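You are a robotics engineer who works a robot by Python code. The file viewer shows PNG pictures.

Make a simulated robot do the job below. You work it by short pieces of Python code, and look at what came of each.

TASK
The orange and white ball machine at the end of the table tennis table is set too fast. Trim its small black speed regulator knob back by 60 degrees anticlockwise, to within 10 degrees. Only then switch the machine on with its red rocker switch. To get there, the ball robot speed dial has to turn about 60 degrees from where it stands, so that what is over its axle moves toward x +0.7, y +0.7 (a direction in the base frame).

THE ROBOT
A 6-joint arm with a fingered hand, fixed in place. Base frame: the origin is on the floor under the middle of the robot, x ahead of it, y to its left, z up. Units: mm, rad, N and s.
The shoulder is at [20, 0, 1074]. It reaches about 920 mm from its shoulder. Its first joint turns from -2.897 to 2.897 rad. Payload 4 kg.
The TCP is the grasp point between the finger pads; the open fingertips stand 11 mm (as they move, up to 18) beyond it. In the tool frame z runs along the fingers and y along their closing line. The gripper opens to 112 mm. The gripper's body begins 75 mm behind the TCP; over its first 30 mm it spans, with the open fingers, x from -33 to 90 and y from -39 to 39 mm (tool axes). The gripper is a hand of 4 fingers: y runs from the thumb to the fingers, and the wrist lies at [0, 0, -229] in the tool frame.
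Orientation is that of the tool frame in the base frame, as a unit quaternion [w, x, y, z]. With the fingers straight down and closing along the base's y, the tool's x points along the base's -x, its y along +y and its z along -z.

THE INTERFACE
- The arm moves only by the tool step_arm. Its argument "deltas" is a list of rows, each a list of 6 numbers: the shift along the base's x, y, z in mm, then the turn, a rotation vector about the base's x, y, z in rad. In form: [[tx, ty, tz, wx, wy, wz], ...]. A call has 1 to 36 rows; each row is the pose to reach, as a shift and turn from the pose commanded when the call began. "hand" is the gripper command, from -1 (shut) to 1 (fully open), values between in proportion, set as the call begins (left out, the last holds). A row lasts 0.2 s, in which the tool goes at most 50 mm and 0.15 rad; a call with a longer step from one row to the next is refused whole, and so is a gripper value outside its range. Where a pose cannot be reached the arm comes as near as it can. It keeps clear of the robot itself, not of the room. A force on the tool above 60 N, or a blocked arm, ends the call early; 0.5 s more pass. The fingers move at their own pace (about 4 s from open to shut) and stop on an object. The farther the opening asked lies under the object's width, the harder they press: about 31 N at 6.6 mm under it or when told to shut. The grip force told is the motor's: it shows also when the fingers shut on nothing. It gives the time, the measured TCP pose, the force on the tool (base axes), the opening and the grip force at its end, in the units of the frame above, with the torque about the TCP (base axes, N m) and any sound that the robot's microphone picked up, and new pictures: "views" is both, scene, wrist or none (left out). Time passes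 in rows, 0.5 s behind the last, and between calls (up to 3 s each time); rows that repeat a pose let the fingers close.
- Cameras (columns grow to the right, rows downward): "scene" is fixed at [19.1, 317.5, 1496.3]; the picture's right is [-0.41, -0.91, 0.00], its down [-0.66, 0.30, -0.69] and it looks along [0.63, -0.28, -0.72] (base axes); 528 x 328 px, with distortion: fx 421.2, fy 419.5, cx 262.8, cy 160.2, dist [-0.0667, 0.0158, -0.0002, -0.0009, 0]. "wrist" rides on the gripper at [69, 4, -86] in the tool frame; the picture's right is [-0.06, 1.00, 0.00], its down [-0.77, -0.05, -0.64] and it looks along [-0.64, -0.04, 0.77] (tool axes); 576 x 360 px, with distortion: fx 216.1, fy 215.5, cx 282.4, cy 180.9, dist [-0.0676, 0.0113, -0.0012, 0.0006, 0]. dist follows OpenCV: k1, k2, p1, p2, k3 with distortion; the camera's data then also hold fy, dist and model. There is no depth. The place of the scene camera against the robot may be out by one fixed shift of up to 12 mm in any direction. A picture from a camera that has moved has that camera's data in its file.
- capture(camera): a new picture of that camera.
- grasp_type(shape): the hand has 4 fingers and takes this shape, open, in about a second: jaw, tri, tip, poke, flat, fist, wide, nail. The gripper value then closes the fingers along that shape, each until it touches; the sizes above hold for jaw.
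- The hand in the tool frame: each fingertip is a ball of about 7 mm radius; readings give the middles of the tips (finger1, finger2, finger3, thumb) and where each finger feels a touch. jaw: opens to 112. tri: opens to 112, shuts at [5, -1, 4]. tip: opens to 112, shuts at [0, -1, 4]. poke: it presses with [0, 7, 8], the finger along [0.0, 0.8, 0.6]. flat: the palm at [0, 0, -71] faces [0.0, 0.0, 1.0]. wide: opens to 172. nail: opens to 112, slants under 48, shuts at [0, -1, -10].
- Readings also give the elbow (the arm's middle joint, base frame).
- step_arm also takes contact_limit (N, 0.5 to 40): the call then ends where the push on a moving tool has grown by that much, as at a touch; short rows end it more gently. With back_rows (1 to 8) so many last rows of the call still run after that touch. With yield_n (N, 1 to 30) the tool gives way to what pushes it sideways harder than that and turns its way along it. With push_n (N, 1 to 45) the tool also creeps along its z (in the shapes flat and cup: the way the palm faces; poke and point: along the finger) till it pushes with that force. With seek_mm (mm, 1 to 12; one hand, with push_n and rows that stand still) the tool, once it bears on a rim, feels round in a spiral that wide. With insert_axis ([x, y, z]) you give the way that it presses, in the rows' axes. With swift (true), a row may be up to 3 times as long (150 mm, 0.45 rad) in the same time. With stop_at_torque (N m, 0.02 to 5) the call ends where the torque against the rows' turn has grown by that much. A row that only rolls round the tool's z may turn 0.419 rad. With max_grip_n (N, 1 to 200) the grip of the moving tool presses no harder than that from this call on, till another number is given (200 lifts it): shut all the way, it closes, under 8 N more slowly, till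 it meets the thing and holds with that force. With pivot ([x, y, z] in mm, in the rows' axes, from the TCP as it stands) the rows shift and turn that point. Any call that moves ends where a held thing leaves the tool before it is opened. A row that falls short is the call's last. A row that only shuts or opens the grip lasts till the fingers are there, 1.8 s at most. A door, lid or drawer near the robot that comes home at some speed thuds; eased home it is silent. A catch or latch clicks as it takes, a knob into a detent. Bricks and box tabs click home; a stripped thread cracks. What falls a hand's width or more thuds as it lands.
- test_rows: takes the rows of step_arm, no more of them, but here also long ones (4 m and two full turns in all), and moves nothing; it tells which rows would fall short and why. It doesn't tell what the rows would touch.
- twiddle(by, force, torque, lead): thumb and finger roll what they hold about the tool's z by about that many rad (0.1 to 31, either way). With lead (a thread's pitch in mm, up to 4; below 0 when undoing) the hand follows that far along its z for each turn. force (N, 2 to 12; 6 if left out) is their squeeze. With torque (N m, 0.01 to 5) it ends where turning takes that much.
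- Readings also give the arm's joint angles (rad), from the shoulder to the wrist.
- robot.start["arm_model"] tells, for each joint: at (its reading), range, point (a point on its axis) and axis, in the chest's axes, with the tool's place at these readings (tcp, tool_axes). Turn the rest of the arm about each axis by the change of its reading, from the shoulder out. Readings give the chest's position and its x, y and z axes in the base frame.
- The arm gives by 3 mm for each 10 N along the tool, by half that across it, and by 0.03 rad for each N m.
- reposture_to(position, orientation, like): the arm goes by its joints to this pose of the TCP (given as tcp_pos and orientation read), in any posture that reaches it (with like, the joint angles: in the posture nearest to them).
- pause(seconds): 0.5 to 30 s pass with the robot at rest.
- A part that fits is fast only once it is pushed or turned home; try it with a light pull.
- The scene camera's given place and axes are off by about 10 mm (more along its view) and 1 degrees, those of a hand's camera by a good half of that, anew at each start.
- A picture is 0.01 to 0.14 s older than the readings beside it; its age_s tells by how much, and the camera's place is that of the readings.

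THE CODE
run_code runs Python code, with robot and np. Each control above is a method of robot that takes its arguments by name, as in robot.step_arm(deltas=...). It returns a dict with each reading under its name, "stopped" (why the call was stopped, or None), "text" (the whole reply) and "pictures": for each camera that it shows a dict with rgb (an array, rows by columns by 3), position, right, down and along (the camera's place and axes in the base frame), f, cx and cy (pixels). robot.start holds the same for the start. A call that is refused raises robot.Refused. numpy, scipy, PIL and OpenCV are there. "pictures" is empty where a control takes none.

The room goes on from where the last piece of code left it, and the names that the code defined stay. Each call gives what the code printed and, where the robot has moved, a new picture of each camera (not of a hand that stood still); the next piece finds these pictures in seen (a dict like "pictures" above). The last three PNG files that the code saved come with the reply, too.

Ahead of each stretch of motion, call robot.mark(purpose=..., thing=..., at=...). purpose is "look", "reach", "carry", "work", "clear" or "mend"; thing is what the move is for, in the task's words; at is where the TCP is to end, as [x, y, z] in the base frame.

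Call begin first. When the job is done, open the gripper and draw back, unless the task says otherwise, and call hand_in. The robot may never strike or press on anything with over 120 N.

Request:
begin()

```text
The code runs in /workdir/runs/start0.
time: 0.0
tcp_pos: [456.5, 62.3, 1073.3]
orientation: [0.0, 0.0, 1.0, 0.0]
contact_force: [0.8, -0.1, -0.5]
moment: [-0.01, -0.01, -0.02]
finger_gap: 111.7
grasp_force: 0.1
shape: jaw
fingertips: [[19.0, 62.4, 5.0], [-0.1, 61.9, 4.7], [-18.7, 61.9, 4.6], [0.0, -64.5, 2.7]]
joint angles: [-0.141, 0.339, 0.0, 1.78, 0.0, 1.023, -1.429]
elbow: [181.9, 23.2, 1428.0]
chest position: [0.6, 0.6, 1073.9]
chest axes: [[1.0, 0.0, 0.0], [0.0, 1.0, 0.0], [0.0, 0.0, 1.0]]
at 0 s; pictures: scene, wrist
```

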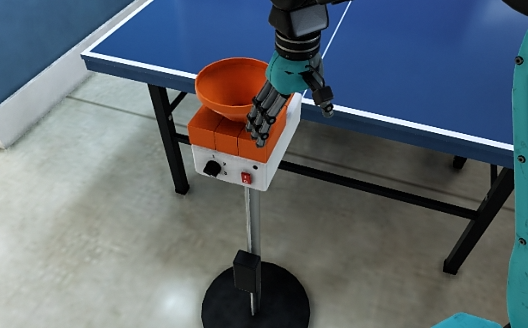

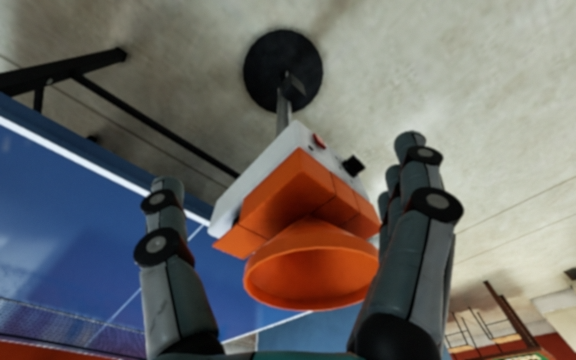

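```python
import numpy as np, cv2
from PIL import Image
s=robot.start
for k,v in s.items():
    if k not in('pictures',): print(k,':',v)
for c,p in s['pictures'].items():
    print(c,{k:v for k,v in p.items() if k!='rgb'})
def crop(p,x0,y0,x1,y1,z,name):
    im=p['rgb'][y0:y1,x0:x1]
    im=cv2.resize(im,None,fx=z,fy=z,interpolation=cv2.INTER_CUBIC)
    Image.fromarray(im).save(name)
crop(s['pictures']['scene'],175,110,305,210,8,'a.png')
crop(s['pictures']['wrist'],260,100,400,220,7,'b.png')
```

```text
stopped : None
text : time: 0.0
tcp_pos: [456.5, 62.3, 1073.3]
orientation: [0.0, 0.0, 1.0, 0.0]
contact_force: [0.8, -0.1, -0.5]
moment: [-0.01, -0.01, -0.02]
finger_gap: 111.7
grasp_force: 0.1
shape: jaw
fingertips: [[19.0, 62.4, 5.0], [-0.1, 61.9, 4.7], [-18.7, 61.9, 4.6], [0.0, -64.5, 2.7]]
joint angles: [-0.141, 0.339, 0.0, 1.78, 0.0, 1.023, -1.429]
elbow: [181.9, 23.2, 1428.0]
chest position: [0.6, 0.6, 1073.9]
chest axes: [[1.0, 0.0, 0.0], [0.0, 1.0, 0.0], [0.0, 0.0, 1.0]]
time : 0.0
tcp_pos : [456.5, 62.3, 1073.3]
orientation : [0.0, 0.0, 1.0, 0.0]
contact_force : [0.8, -0.1, -0.5]
moment : [-0.01, -0.01, -0.02]
finger_gap : 111.7
grasp_force : 0.1
shape : jaw
fingertips : [[19.0, 62.4, 5.0], [-0.1, 61.9, 4.7], [-18.7, 61.9, 4.6], [0.0, -64.5, 2.7]]
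joint angles : [-0.141, 0.339, 0.0, 1.78, 0.0, 1.023, -1.429]
elbow : [181.9, 23.2, 1428.0]
chest position : [0.6, 0.6, 1073.9]
chest axes : [[1.0, 0.0, 0.0], [0.0, 1.0, 0.0], [0.0, 0.0, 1.0]]
arm_model : {'at': [-0.14137, 0.3379, 0.0, 1.78024, 0.0, 1.02329, -1.42942], 'range': [[-2.86234, 2.86234], [-1.46608, 2.05949], [0.0, 0.0], [0.03491, 2.56563], [-1.46608, 1.46608], [-2.00713, 2.00713], [-3.00197, 3.00197]], 'point': [[20.0, 0.0, -164.7], [20.0, 0.0, 0.0], [58.3, 5.4, 109.9], [182.3, 23.1, 354.1], [390.8, 52.7, 269.4], [456.4, 62.1, 229.0], [456.4, 62.1, 159.0]], 'axis': [[0.0, 0.0, -1.0], [-0.1408, 0.99, 0.0], [0.0, 0.0, 0.0], [-0.1408, 0.99, 0.0], [-0.5154, -0.0733, -0.8538], [-0.1409, 0.99, 0.0], [-0.0001, 0.0, -1.0]], 'slides': [False, False, False, False, False, False, False], 'tcp': [456.4, 62.1, 0.3], 'tool_axes': [[-1.0, -0.0001, 0.0001], [-0.0001, 1.0, 0.0], [-0.0001, 0.0, -1.0]]}
scene {'position': array([  19.1,  317.5, 1496.3]), 'right': array([-0.412 , -0.9112,  0.    ]), 'down': array([-0.658 ,  0.2976, -0.6917]), 'along': array([ 0.6302, -0.285 , -0.7222]), 'f': 421.2, 'cx': 262.8, 'cy': 160.2, 'fy': 419.5, 'dist': array([-0.0667,  0.0158, -0.0002, -0.0009,  0.    ]), 'model': 'radial', 'age_s': 0.079}
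wrist {'position': array([ 387.2,   66.7, 1158.1]), 'right': array([ 6.43e-02,  9.98e-01, -7.00e-04]), 'down': array([ 0.7652, -0.0489,  0.6418]), 'along': array([ 0.6405, -0.0418, -0.7668]), 'f': 216.1, 'cx': 282.4, 'cy': 180.9, 'fy': 215.5, 'dist': array([-0.0676,  0.0113, -0.0012,  0.0006,  0.    ]), 'model': 'radial', 'age_s': 0.075}
at 0 s; pictures: a.png, b.png
```

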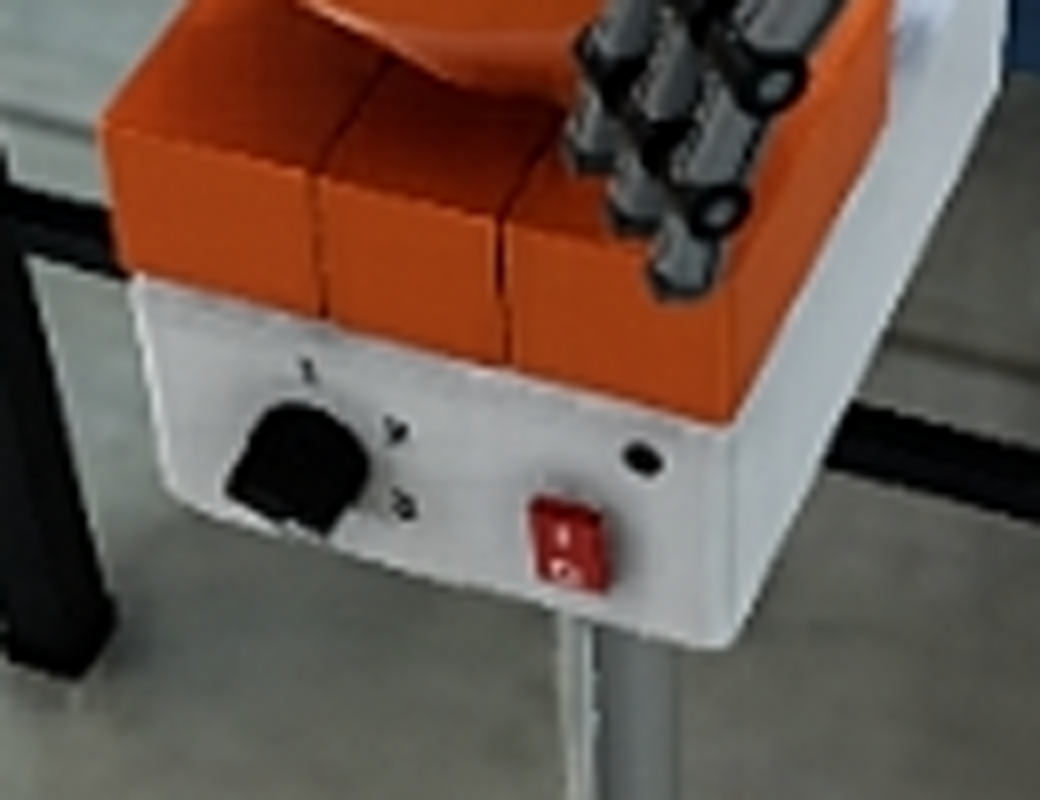

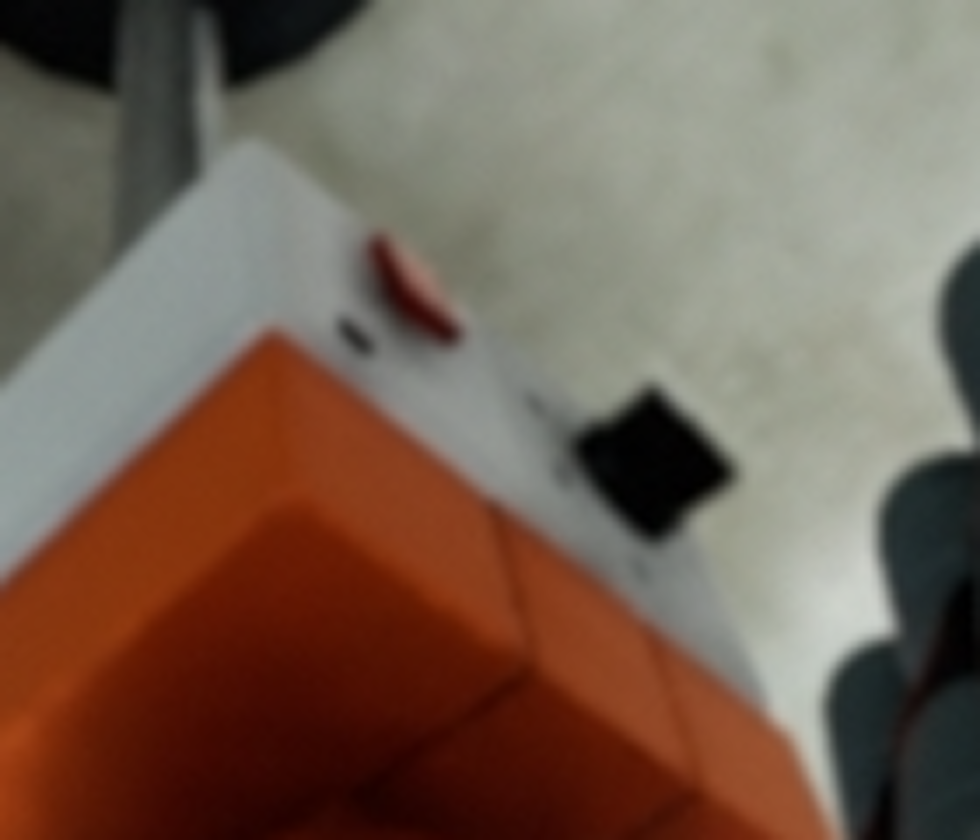

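```python
def K(p): return np.array([[p['f'],0,p['cx']],[0,p['fy'],p['cy']],[0,0,1]])
def Rc(p): return np.array([p['right'],p['down'],p['along']]).T
def ray(p,uv):
    x=cv2.undistortPointsIter(np.array([[uv]],float),K(p),np.array(p['dist']),None,None,(3,100,1e-9))[0,0]
    d=Rc(p)@np.array([x[0],x[1],1]); return np.array(p['position'],float),d/np.linalg.norm(d)
def proj(p,X):
    X=np.atleast_2d(np.array(X,float)); Xc=(X-p['position'])@Rc(p)
    return cv2.projectPoints(Xc,np.zeros(3),np.zeros(3),K(p),np.array(p['dist']))[0][:,0]
def tri(*rs):
    A=np.zeros((3,3));b=np.zeros(3)
    for o,d in rs:
        M=np.eye(3)-np.outer(d,d);A+=M;b+=M@o
    X=np.linalg.solve(A,b)
    return X,[round(float(np.linalg.norm(np.cross(X-o,d))),1) for o,d in rs]
S0=s['pictures']['scene'];W0=s['pictures']['wrist']
sa=lambda x,y:(175+(x+.5)/8-.5,110+(y+.5)/8-.5)
wb=lambda x,y:(260+(x+.5)/7-.5,100+(y+.5)/7-.5)
pts={'knob_tip':((280,495),(695,430)),'knob_base':((315,445),(615,490)),'knob_mid':((298,468),(655,462)),'rocker':((568,545),(415,290)),'lamp':((642,458),(355,335)),
'or_corner_low':((730,425),(273,330)),'or_corner_top':((732,270),(298,505)),'white_corner_low':((725,650),(250,138)),'seam1_low':((505,365),(495,505)),'seam1_top':((500,218),(530,665)),'seam2_low':((325,320),(650,630)),'seam2_top':((318,175),(700,795)),'or_left_low':((130,275),(790,740)),'one':((308,370),(640,570)),'two':((397,430),(565,475)),'three':((403,505),(537,405))}
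P={}
for k,(a,b) in pts.items():
    X,e=tri(ray(S0,sa(*a)),ray(W0,wb(*b)));P[k]=X;print(k,X.round(1),e)
crop(S0,0,0,528,328,2,'a.png')
crop(W0,0,0,576,360,2,'b.png')
```

```text
knob_tip [594.8 179.2 861.1] [4.4, 4.4]
knob_base [614.1 163.7 855.9] [5.6, 5.6]
knob_mid [604.2 171.4 859.4] [5.0, 5.0]
rocker [564.8 113.3 841.1] [4.4, 4.4]
lamp [555.4  95.7 875.7] [4.1, 4.1]
or_corner_low [543.5  77.2 891.3] [4.4, 4.4]
or_corner_top [540.5  78.5 950.5] [5.8, 5.8]
white_corner_low [544.4  77.  800.2] [2.9, 2.9]
seam1_low [578.5 122.8 903.2] [6.7, 6.7]
seam1_top [576.3 121.4 954.6] [6.2, 6.2]
seam2_low [608.2 158.6 909.5] [8.3, 8.3]
seam2_top [604.4 156.  960.9] [8.0, 8.0]
or_left_low [644.5 197.3 909.9] [8.9, 8.9]
one [614.1 162.9 885.3] [6.5, 6.5]
two [597.3 146.3 870.5] [5.8, 5.8]
three [600.  146.  837.9] [5.4, 5.4]
at 0 s; pictures: a.png, b.png
```

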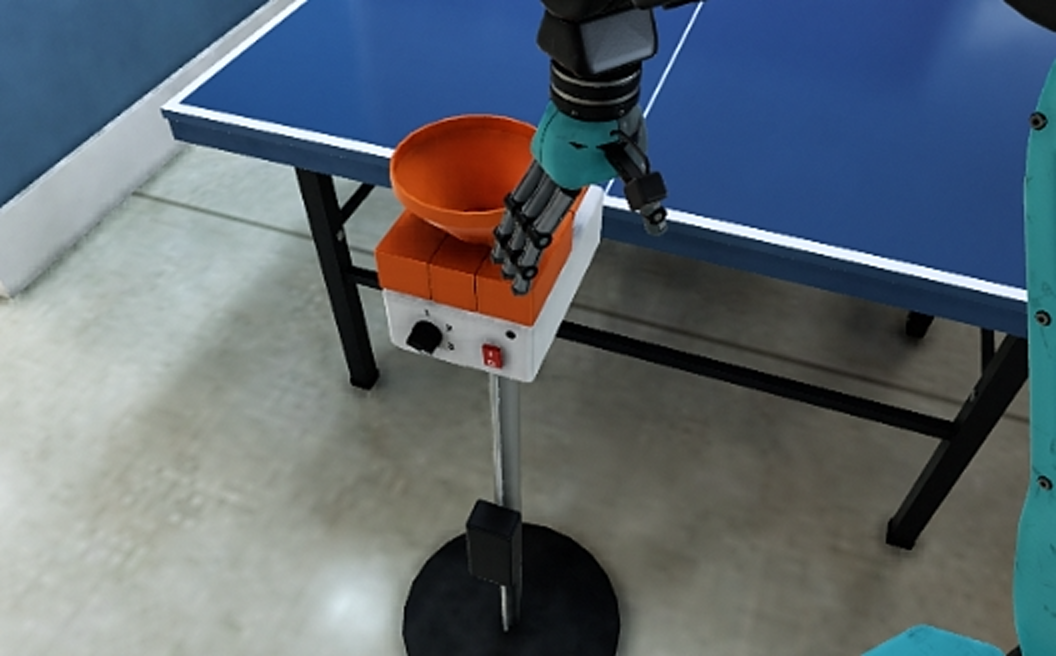

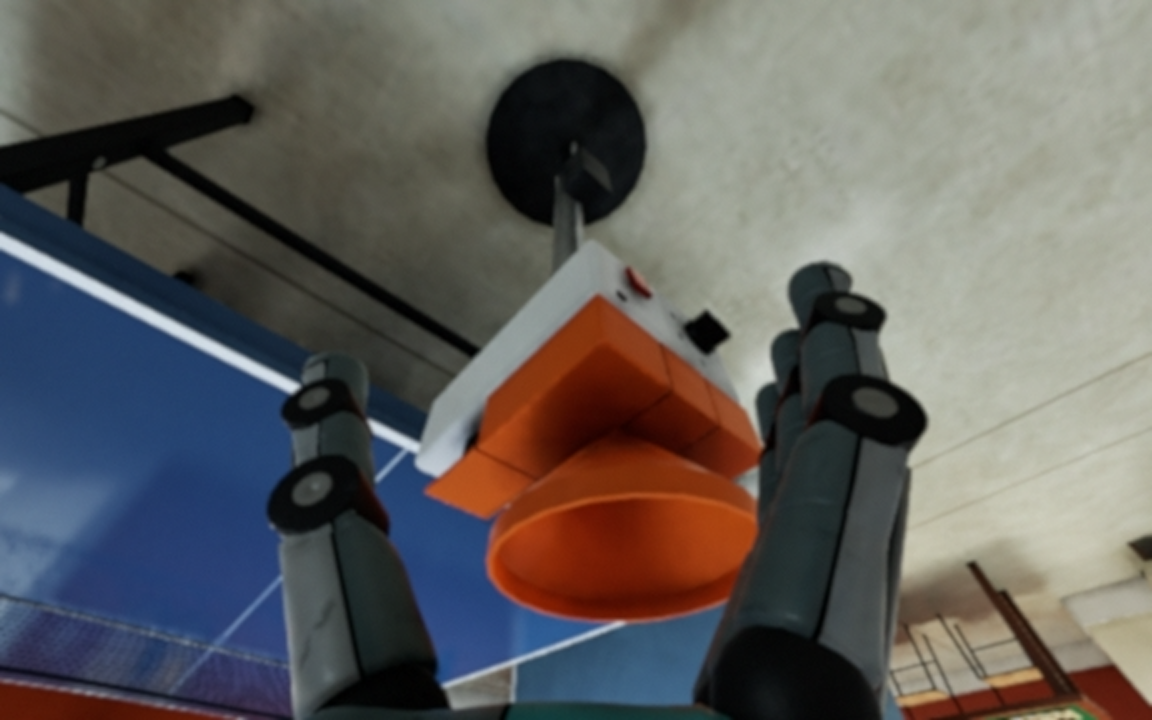

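```python
from scipy.spatial.transform import Rotation as Rot, Slerp
from scipy.optimize import least_squares
def onz(p,uv,z):
    o,d=ray(p,uv);return o+d*(z-o[2])/d[2]
def head(a,b): v=b-a;return np.degrees(np.arctan2(v[1],v[0])).round(1),np.linalg.norm(v).round(1)
print('table edge scene',head(onz(S0,(513,150),760),onz(S0,(81,53),760)))
print('table edge wrist',head(onz(W0,(0,117),760),onz(W0,(209,222),760)))
print('orange low scene',head(onz(S0,sa(730,425),900),onz(S0,sa(130,275),900)))
print('orange top scene',head(onz(S0,sa(732,270),955),onz(S0,sa(103,122),955)))
print('orange low wrist',head(onz(W0,wb(273,330),900),onz(W0,wb(790,740),900)))
print('orange top wrist',head(onz(W0,wb(298,505),955),onz(W0,wb(700,795),955)))
print('orange side wrist',head(onz(W0,wb(273,330),900),onz(W0,wb(0,585),900)))
def Rq(q): return Rot.from_quat([q[1],q[2],q[3],q[0]])
R0=Rq(s['orientation']);T0=np.array(s['tcp_pos'])
tips=R0.apply(np.array(s['fingertips']))+T0
print(proj(S0,tips),proj(W0,tips))
def overlay(p,X,box,z,name,r=None):
    x0,y0,x1,y1=box
    im=cv2.resize(p['rgb'][y0:y1,x0:x1],None,fx=z,fy=z,interpolation=cv2.INTER_CUBIC).copy()
    for Xi,uv in zip(np.atleast_2d(X),proj(p,X)):
        c=(int(round((uv[0]-x0+.5)*z-.5)),int(round((uv[1]-y0+.5)*z-.5)))
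        cv2.circle(im,c,2,(0,255,0),-1)
        if r: cv2.circle(im,c,int(z*r*p['f']/np.dot(Xi-p['position'],p['along'])),(0,255,0),1)
    Image.fromarray(im).save(name)
overlay(S0,tips,(230,70,350,160),8,'a.png',7)
overlay(W0,tips,(130,110,470,260),3,'b.png',7)
am=s['arm_model'];chest=np.array([0,0,1073.])
def fk(q):
    R=np.array(am['tool_axes']).T;p=np.array(am['tcp'],float);pts=[np.array(x,float) for x in am['point']]
    for i in range(6,-1,-1):
        ax=np.array(am['axis'][i]);
        if np.linalg.norm(ax)<.5: continue
        Ri=Rot.from_rotvec(ax/np.linalg.norm(ax)*(q[i]-am['at'][i])).as_matrix();o=np.array(am['point'][i])
        p=o+Ri@(p-o);R=Ri@R
        for j in range(i+1,7): pts[j]=o+Ri@(pts[j]-o)
    return p+chest,R,np.array(pts)+chest
idx=[0,1,3,4,5,6]
def ik(p,R,q0):
    lo=np.array(am['range'])[idx,0];hi=np.array(am['range'])[idx,1]
    def full(x): q=np.zeros(7);q[idx]=x;return q
    def f(x):
        pp,RR,_=fk(full(x));return np.r_[pp-p,300*Rot.from_matrix(RR@R.T).as_rotvec()]
    r=least_squares(f,np.clip(np.array(q0)[idx],lo+1e-4,hi-1e-4),bounds=(lo,hi));return full(r.x),np.linalg.norm(r.fun)
def toolR(yaw,roll,pitch=0):
    z=np.array([np.cos(yaw)*np.cos(pitch),np.sin(yaw)*np.cos(pitch),-np.sin(pitch)])
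    x=np.array([0,0,1.])-z*z[2];x/=np.linalg.norm(x);y=np.cross(z,x)
    return Rot.from_rotvec(z*roll).as_matrix()@np.array([x,y,z]).T
yaw=np.radians(-42);kn=np.array([602,172,858.])
for back in (110,0):
  for roll in (-180,-120,-90,-60,-30,0,30,60,90,120):
    R=toolR(yaw,np.radians(roll))
    best=None
    for q0 in (am['at'],[-.6,.6,0,2,1,-1,0],[-.6,.6,0,2,-1,-1,0],[-.6,.6,0,2,1,-1,2],[-.6,.6,0,2,-1,-1,-2],[-.6,.6,0,2,1,1,0],[-.6,.6,0,2,-1,1,0]):
        q,e=ik(kn-back*R[:,2],R,q0)
        if best is None or e<best[1]-1e-3: best=(q,e)
    print(back,roll,best[0].round(2),round(best[1],1))
```

```text
table edge scene (np.float64(45.5), np.float64(1310.4))
table edge wrist (np.float64(45.3), np.float64(500.8))
orange low scene (np.float64(46.6), np.float64(161.6))
orange top scene (np.float64(46.8), np.float64(160.9))
orange low wrist (np.float64(45.3), np.float64(178.5))
orange top wrist (np.float64(45.6), np.float64(113.4))
orange side wrist (np.float64(-45.0), np.float64(88.1))
[[265.01153693 135.72106232]
 [260.08915238 127.70966544]
 [255.18403025 120.37391393]
 [331.97225506 105.30797725]] [[412.99888562 134.01846355]
 [400.96975025 167.17100211]
 [391.86957302 193.19334475]
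 [163.57813689 181.26132061]]
110 -180 [-1.02  1.4   0.    1.46  1.47  0.15 -0.26] 47.6
110 -120 [-1.02  1.4   0.    1.46  1.47  0.15  0.79] 47.6
110 -90 [-1.02  1.4   0.    1.46  1.47  0.15  1.31] 47.6
110 -60 [-1.02  1.4   0.    1.46  1.47  0.15  1.83] 47.6
110 -30 [-1.02  1.4   0.    1.46  1.47  0.15  2.36] 47.6
110 0 [-1.02  1.4   0.    1.46  1.47  0.15  2.88] 47.6
110 30 [-1.02  1.4   0.    1.46  1.47  0.15 -2.88] 47.6
110 60 [-1.02  1.4   0.    1.46  1.47  0.15 -2.36] 47.6
110 90 [-1.02  1.4   0.    1.46  1.47  0.15 -1.83] 47.6
110 120 [-1.02  1.4   0.    1.46  1.47  0.15 -1.31] 47.6
0 -180 [-0.8   1.46  0.    1.28  1.47 -0.03 -0.4 ] 28.0
0 -120 [-0.8   1.46  0.    1.28  1.47 -0.03  0.65] 28.0
0 -90 [-0.8   1.46  0.    1.28  1.47 -0.03  1.17] 28.0
0 -60 [-0.8   1.46  0.    1.28  1.47 -0.03  1.7 ] 28.0
0 -30 [-0.8   1.46  0.    1.28  1.47 -0.03  2.22] 28.0
0 0 [-0.8   1.46  0.    1.28  1.47 -0.03  2.74] 28.0
0 30 [-0.8   1.46  0.    1.3   1.47 -0.03 -3.  ] 28.0
0 60 [-0.8   1.46  0.    1.28  1.47 -0.03 -2.49] 28.0
0 90 [-0.8   1.46  0.    1.28  1.47 -0.03 -1.97] 28.0
0 120 [-0.8   1.46  0.    1.28  1.47 -0.03 -1.45] 28.0
at 0 s; pictures: a.png, b.png
```

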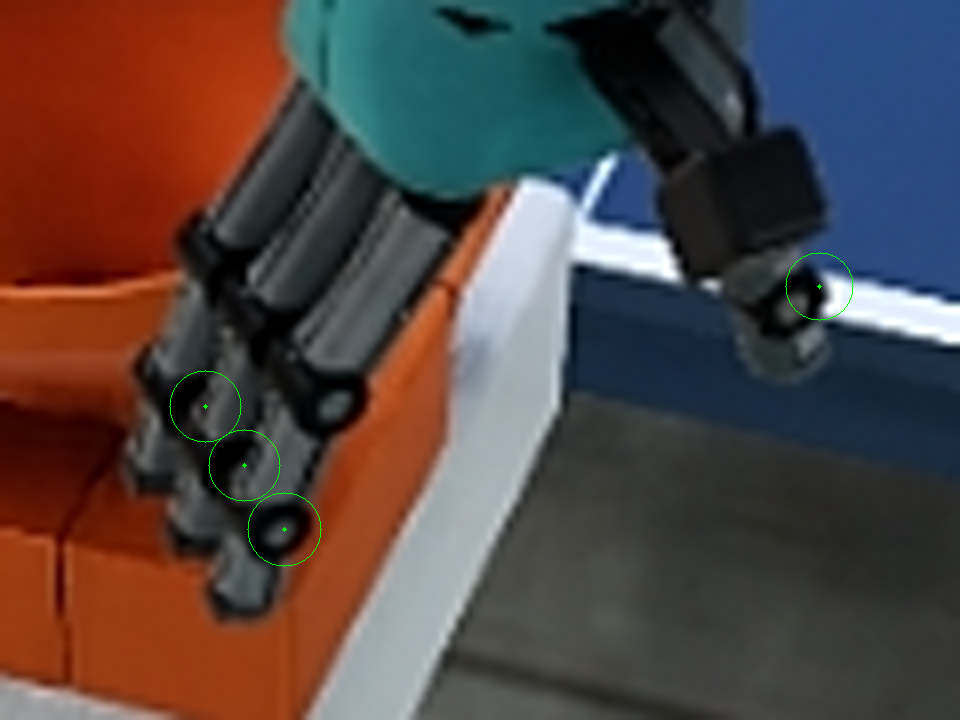

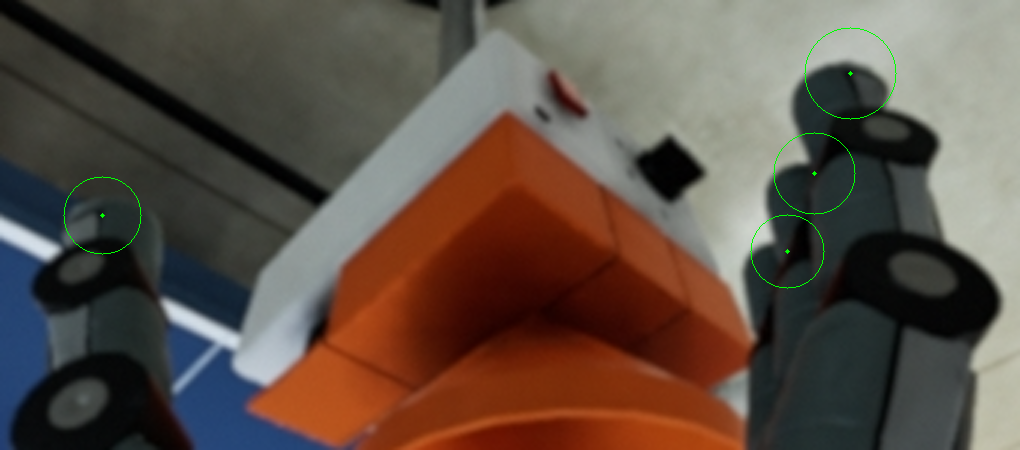

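```python
yaw=np.radians(-44.5)
n=np.array([np.cos(yaw),np.sin(yaw),0]);up=np.array([0,0,1.]);rt=np.cross(n,up)
def path(p0,Ra,p1,Rb,N,bulge=np.zeros(3),ease=True):
    rv=Rot.from_matrix(Rb@Ra.T).as_rotvec();rows=[]
    for i in range(1,N+1):
        t=i/N
        if ease: t=0.5*t+0.5*(3*t*t-2*t**3)
        rows.append(list(map(float,np.r_[(p1-p0)*t+4*t*(1-t)*bulge,rv*t])))
    return rows
cmdP=T0.copy();cmdR=R0.as_matrix()
for pitch in (6,8,10,12):
    R=toolR(yaw,np.radians(120),np.radians(pitch))
    for back in (90,40,0):
        q,e=ik(kn-back*R[:,2],R,[-.8,1.4,0,1.3,1.4,0,-1.4]);print(pitch,back,q.round(3),round(e,1))
Rg=toolR(yaw+np.radians(2),np.radians(120),np.radians(10))
pre=kn-85*Rg[:,2]
rows=path(cmdP,cmdR,pre,Rg,14,bulge=-25*n)
q=np.array(am['at'])
for r in rows:
    R=Rot.from_rotvec(r[3:]).as_matrix()@cmdR;p=cmdP+r[:3]
    q,e=ik(p,R,q)
    box=np.array([[x,y,z] for x in(-33,33) for y in(-72,93) for z in(-116,18)]+[[90,y,-75] for y in(-39,39)])@R.T+p
    print(p.round(),q.round(2),round(e,1),'min dist to face',((P['knob_base']-box)@n).min().round())
print(robot.test_rows(deltas=rows)['text'])
```

```text
6 90 [-0.975  1.391  0.     1.361  1.466  0.195 -1.41 ] 23.4
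6 40 [-0.882  1.428  0.     1.291  1.466  0.119 -1.455] 13.8
6 0 [-0.81   1.466  0.     1.214  1.466  0.06  -1.504] 5.6
8 90 [-0.975  1.384  0.     1.344  1.466  0.213 -1.432] 14.8
8 40 [-0.884  1.426  0.     1.272  1.466  0.139 -1.476] 5.0
8 0 [-0.811  1.456  0.     1.213  1.454  0.078 -1.513] 0.0
10 90 [-0.974  1.378  0.     1.324  1.466  0.232 -1.457] 6.4
10 40 [-0.883  1.412  0.     1.272  1.452  0.156 -1.487] 0.0
10 0 [-0.808  1.429  0.     1.243  1.421  0.091 -1.508] 0.0
12 90 [-0.972  1.365  0.     1.313  1.459  0.251 -1.477] 0.0
12 40 [-0.879  1.383  0.     1.302  1.418  0.167 -1.482] 0.0
12 0 [-0.805  1.403  0.     1.271  1.388  0.103 -1.504] 0.0
[ 457.   72. 1065.] [-0.21  0.34  0.    1.81  0.09  0.96 -1.45] 0.0 min dist to face -27.0
[ 458.   85. 1053.] [-0.29  0.35  0.    1.85  0.2   0.88 -1.46] 0.0 min dist to face -20.0
[ 461.  100. 1040.] [-0.39  0.37  0.    1.88  0.32  0.79 -1.46] 0.0 min dist to face -13.0
[ 464.  115. 1025.] [-0.49  0.41  0.    1.91  0.44  0.69 -1.44] 0.0 min dist to face -4.0
[ 468.  132. 1008.] [-0.59  0.47  0.    1.93  0.56  0.6  -1.42] 0.0 min dist to face 6.0
[474. 148. 991.] [-0.69  0.55  0.    1.93  0.68  0.52 -1.38] 0.0 min dist to face 15.0
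[481. 163. 973.] [-0.77  0.65  0.    1.91  0.8   0.45 -1.34] 0.0 min dist to face 24.0
[489. 177. 955.] [-0.84  0.76  0.    1.87  0.91  0.39 -1.32] 0.0 min dist to face 33.0
[497. 190. 938.] [-0.89  0.88  0.    1.82  1.03  0.35 -1.3 ] 0.0 min dist to face 42.0
[507. 201. 921.] [-0.93  0.99  0.    1.74  1.14  0.31 -1.3 ] 0.0 min dist to face 49.0
[516. 211. 906.] [-0.95  1.11  0.    1.65  1.24  0.28 -1.32] 0.0 min dist to face 55.0
[526. 218. 893.] [-0.96  1.21  0.    1.55  1.33  0.25 -1.35] 0.0 min dist to face 60.0
[534. 224. 881.] [-0.97  1.3   0.    1.45  1.41  0.22 -1.39] 0.0 min dist to face 64.0
[540. 229. 873.] [-0.97  1.38  0.    1.36  1.46  0.2  -1.43] 0.0 min dist to face 66.0
every row is in reach
fingertips at the last pose, as now bent (base frame): [[546.0, 243.0, 811.0], [558.0, 254.0, 820.0], [570.0, 265.0, 830.0], [528.0, 196.0, 928.0]]
at 0 s; pictures: scene, wrist
```

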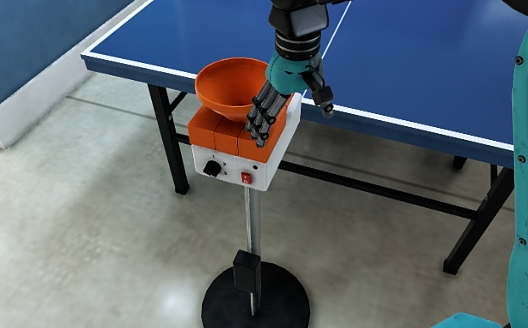

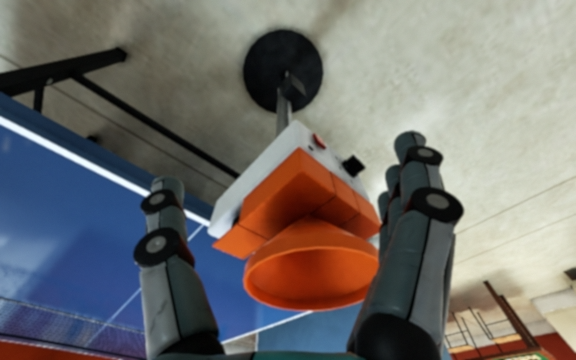

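```python
robot.mark(purpose='reach',thing='speed regulator knob',at=[float(v) for v in kn])
r=robot.grasp_type(shape='tip');print(r['text'])
r1=robot.step_arm(deltas=rows,hand=0.0,views='both');print(r1['text'])
cmdP=pre.copy();cmdR=Rg.copy()
W1=r1['pictures']['wrist'];S1=r1['pictures']['scene']
crop(W1,0,0,576,360,2,'a.png')
```

```text
time: 0.9
tcp_pos: [456.5, 62.3, 1073.3]
orientation: [0.0, 0.0, 1.0, 0.0]
contact_force: [-0.3, -0.3, 0.6]
moment: [-0.05, 0.03, -0.01]
finger_gap: 111.7
grasp_force: 0.1
shape: tip
fingertips: [[19.3, 84.3, -8.7], [-0.1, 61.9, 4.7], [-19.1, 83.4, -7.8], [0.0, -64.5, 2.7]]
joint angles: [-0.141, 0.339, 0.0, 1.78, 0.0, 1.023, -1.429]
elbow: [181.9, 23.2, 1428.0]
chest position: [0.6, 0.6, 1073.9]
chest axes: [[1.0, 0.0, 0.0], [0.0, 1.0, 0.0], [0.0, 0.0, 1.0]]
time: 4.1
tcp_pos: [538.9, 229.4, 874.3]
orientation: [0.401, -0.117, 0.759, -0.5]
contact_force: [0.1, 0.2, -0.4]
moment: [-0.01, 0.0, 0.02]
finger_gap: 56.6
grasp_force: 0.0
shape: tip
fingertips: [[18.7, 83.6, -8.0], [-0.6, 34.1, 3.9], [-19.4, 82.6, -9.0], [0.4, -37.1, 3.0]]
joint angles: [-0.972, 1.37, 0.0, 1.37, 1.457, 0.199, -1.422]
elbow: [239.5, 320.8, 1113.5]
joints allow a turn about the tool's z of: [4.363, -1.571]
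chest position: [0.6, 0.5, 1073.9]
chest axes: [[1.0, 0.0, 0.0], [0.0, 1.0, 0.0001], [0.0, -0.0001, 1.0]]
at 4 s; pictures: scene, wrist, a.png
```

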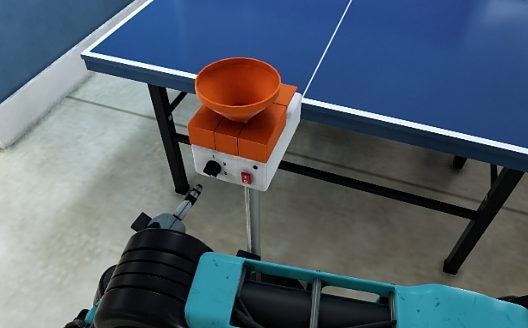

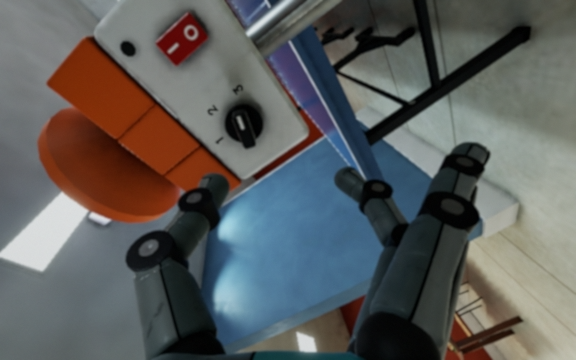

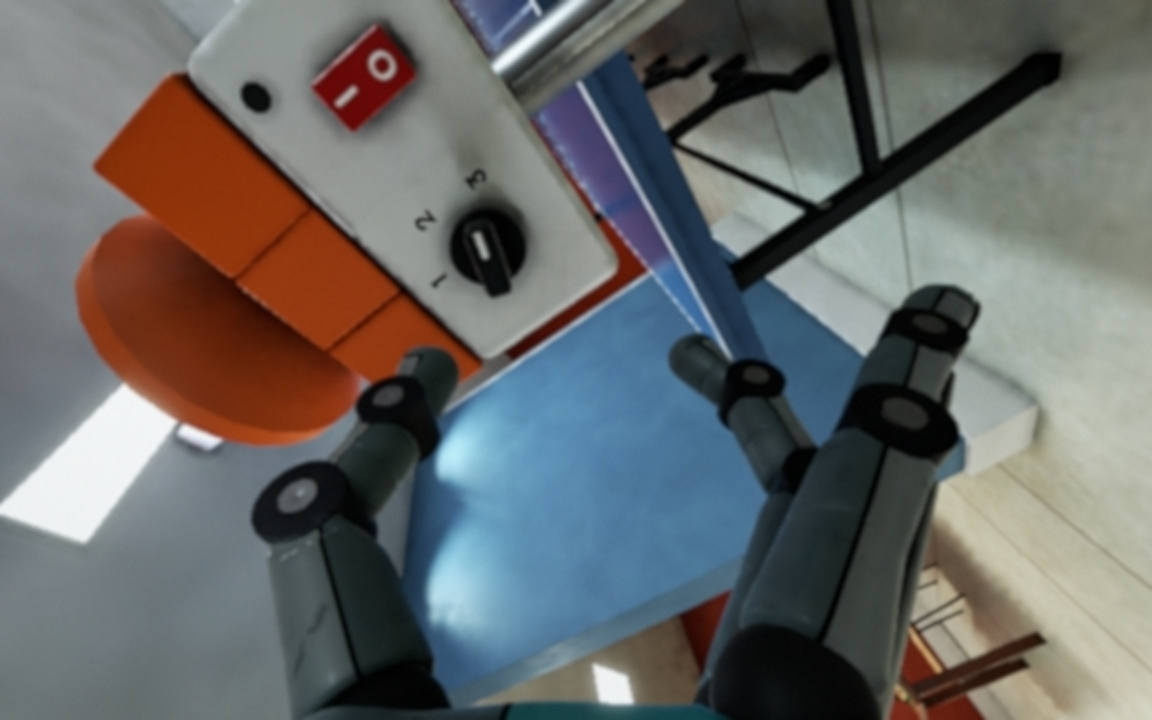

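```python
W1=seen['wrist'];S1=seen['scene']
print({k:v for k,v in W1.items() if k!='rgb'})
crop(W1,195,70,285,165,10,'a.png')
crop(W1,105,0,225,80,9,'b.png')
crop(S1,160,135,280,225,9,'c.png')
```

```text
{'position': array([433.4, 247.9, 850.8]), 'right': array([ 0.2631,  0.5108, -0.8185]), 'down': array([0.0207, 0.8452, 0.5341]), 'along': array([ 0.9646, -0.1574,  0.2118]), 'f': 216.1, 'cx': 282.4, 'cy': 180.9, 'fy': 215.5, 'dist': array([-0.0676,  0.0113, -0.0012,  0.0006,  0.    ]), 'model': 'radial', 'age_s': 0.092}
at 4 s; pictures: a.png, b.png, c.png
```

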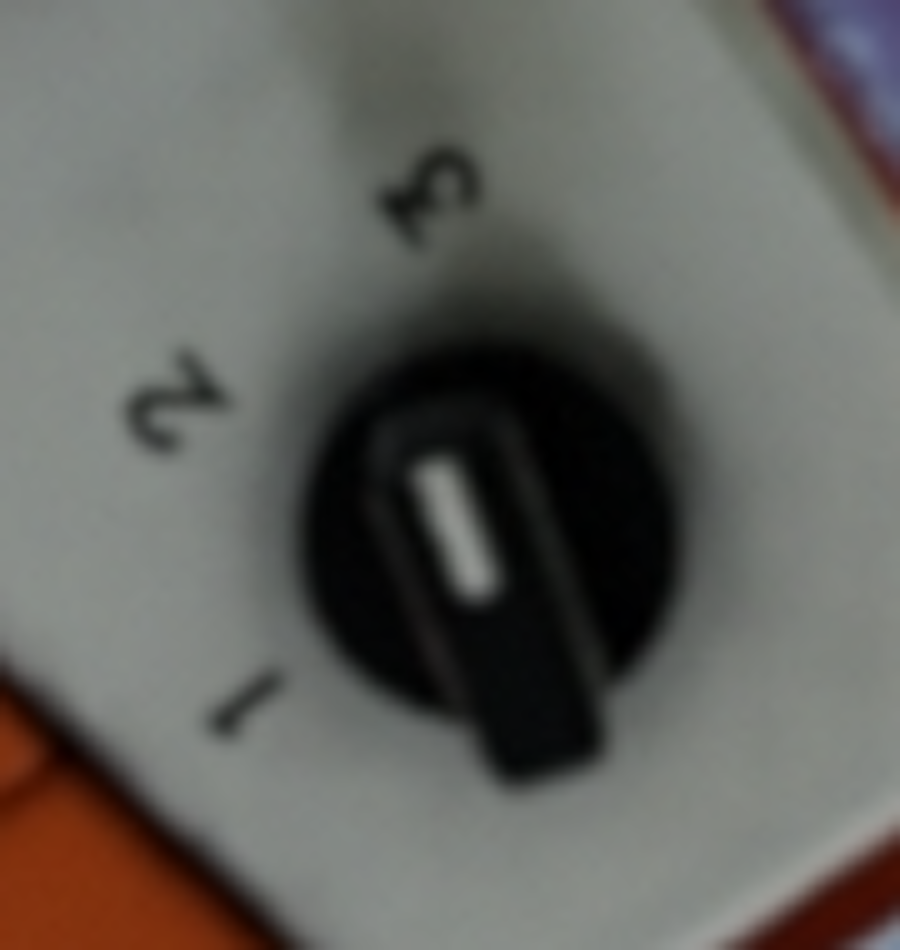

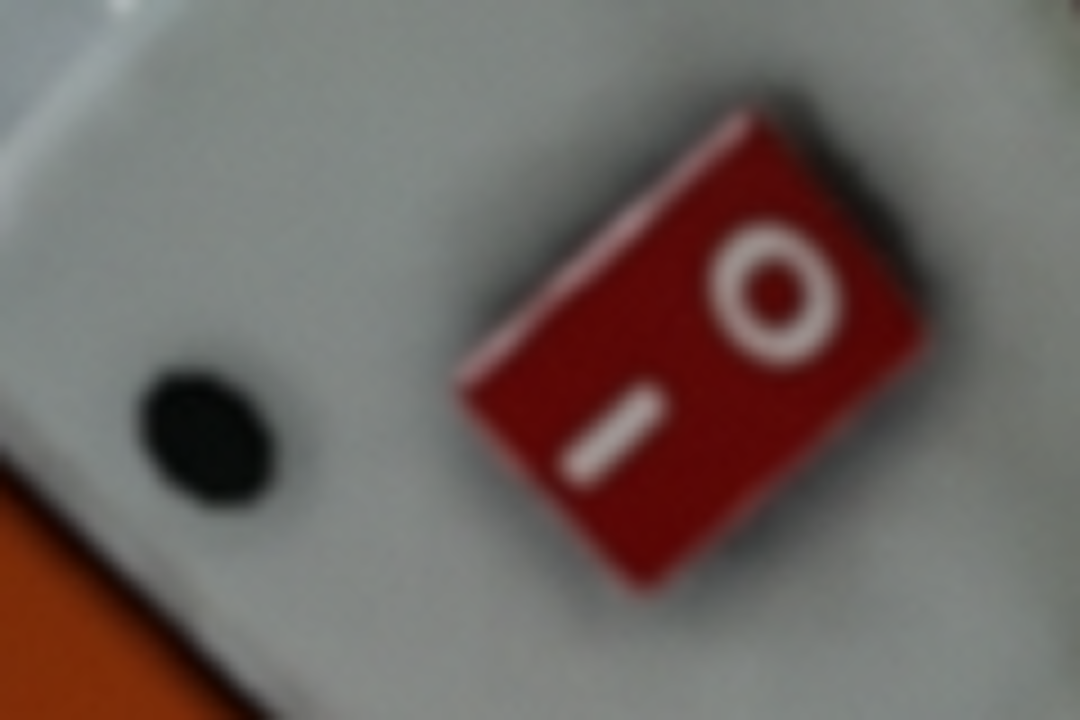

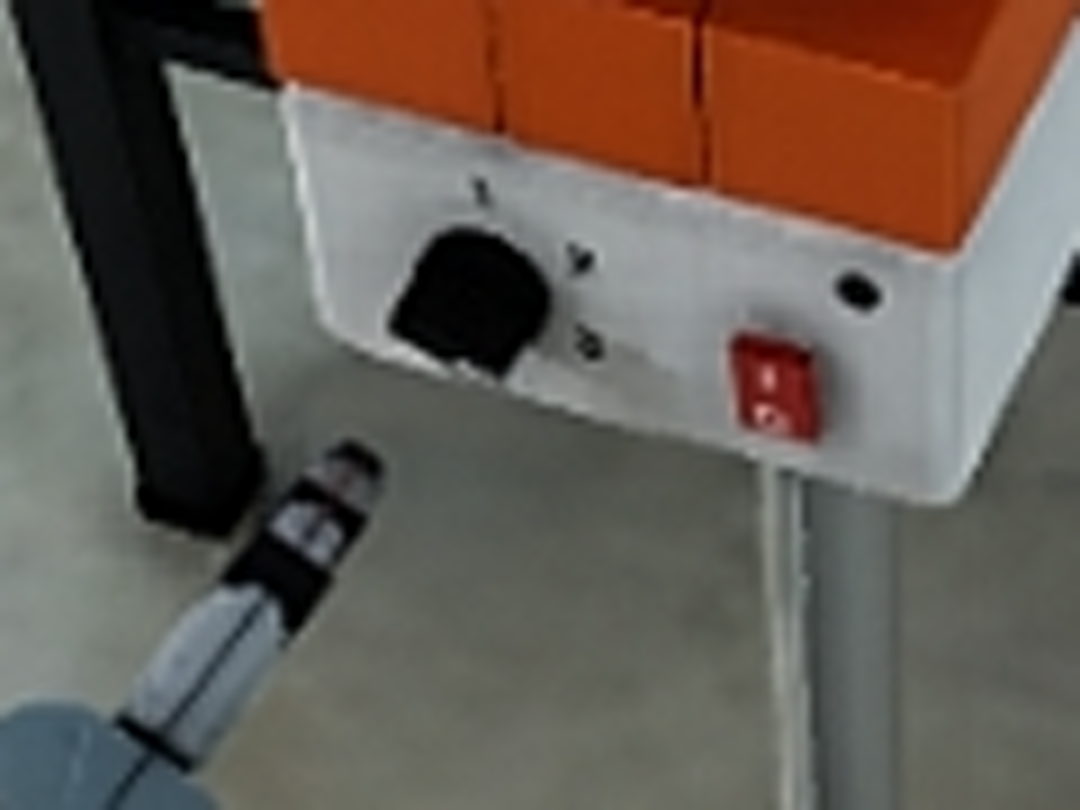

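```python
rr=robot.capture(camera='wrist');print(rr['text'])
R1=Rq(r1['orientation']);T1=np.array(r1['tcp_pos'])
tips1=R1.apply(np.array(r1['fingertips']))+T1
def gam(p,g=0.6):
    q=dict(p);q['rgb']=(255*(p['rgb']/255.)**g).astype(np.uint8);return q
overlay(gam(W1),tips1,(170,125,510,235),4,'a.png',7)
crop(gam(W1),30,0,330,220,4,'b.png')
crop(gam(W0,0.45),325,140,380,195,16,'c.png')
print(proj(S1,tips1))
print((Rq(r1['orientation']).inv().apply(W1['position']-T1)), R0.inv().apply(W0['position']-T0))
print(r1['pictures']['wrist']['position'],cmdP)
```

```text
taken
[[181.19399249 222.33543177]
 [185.9875246  200.4051006 ]
 [165.74467095 211.45344615]
 [201.81550625 181.07581354]]
[ 69.554297     5.22461924 -84.61473349] [ 69.3   4.4 -84.8]
[433.4 247.9 850.8] [540.28350282 228.55275032 872.7600951 ]
at 4 s; pictures: a.png, b.png, c.png
```

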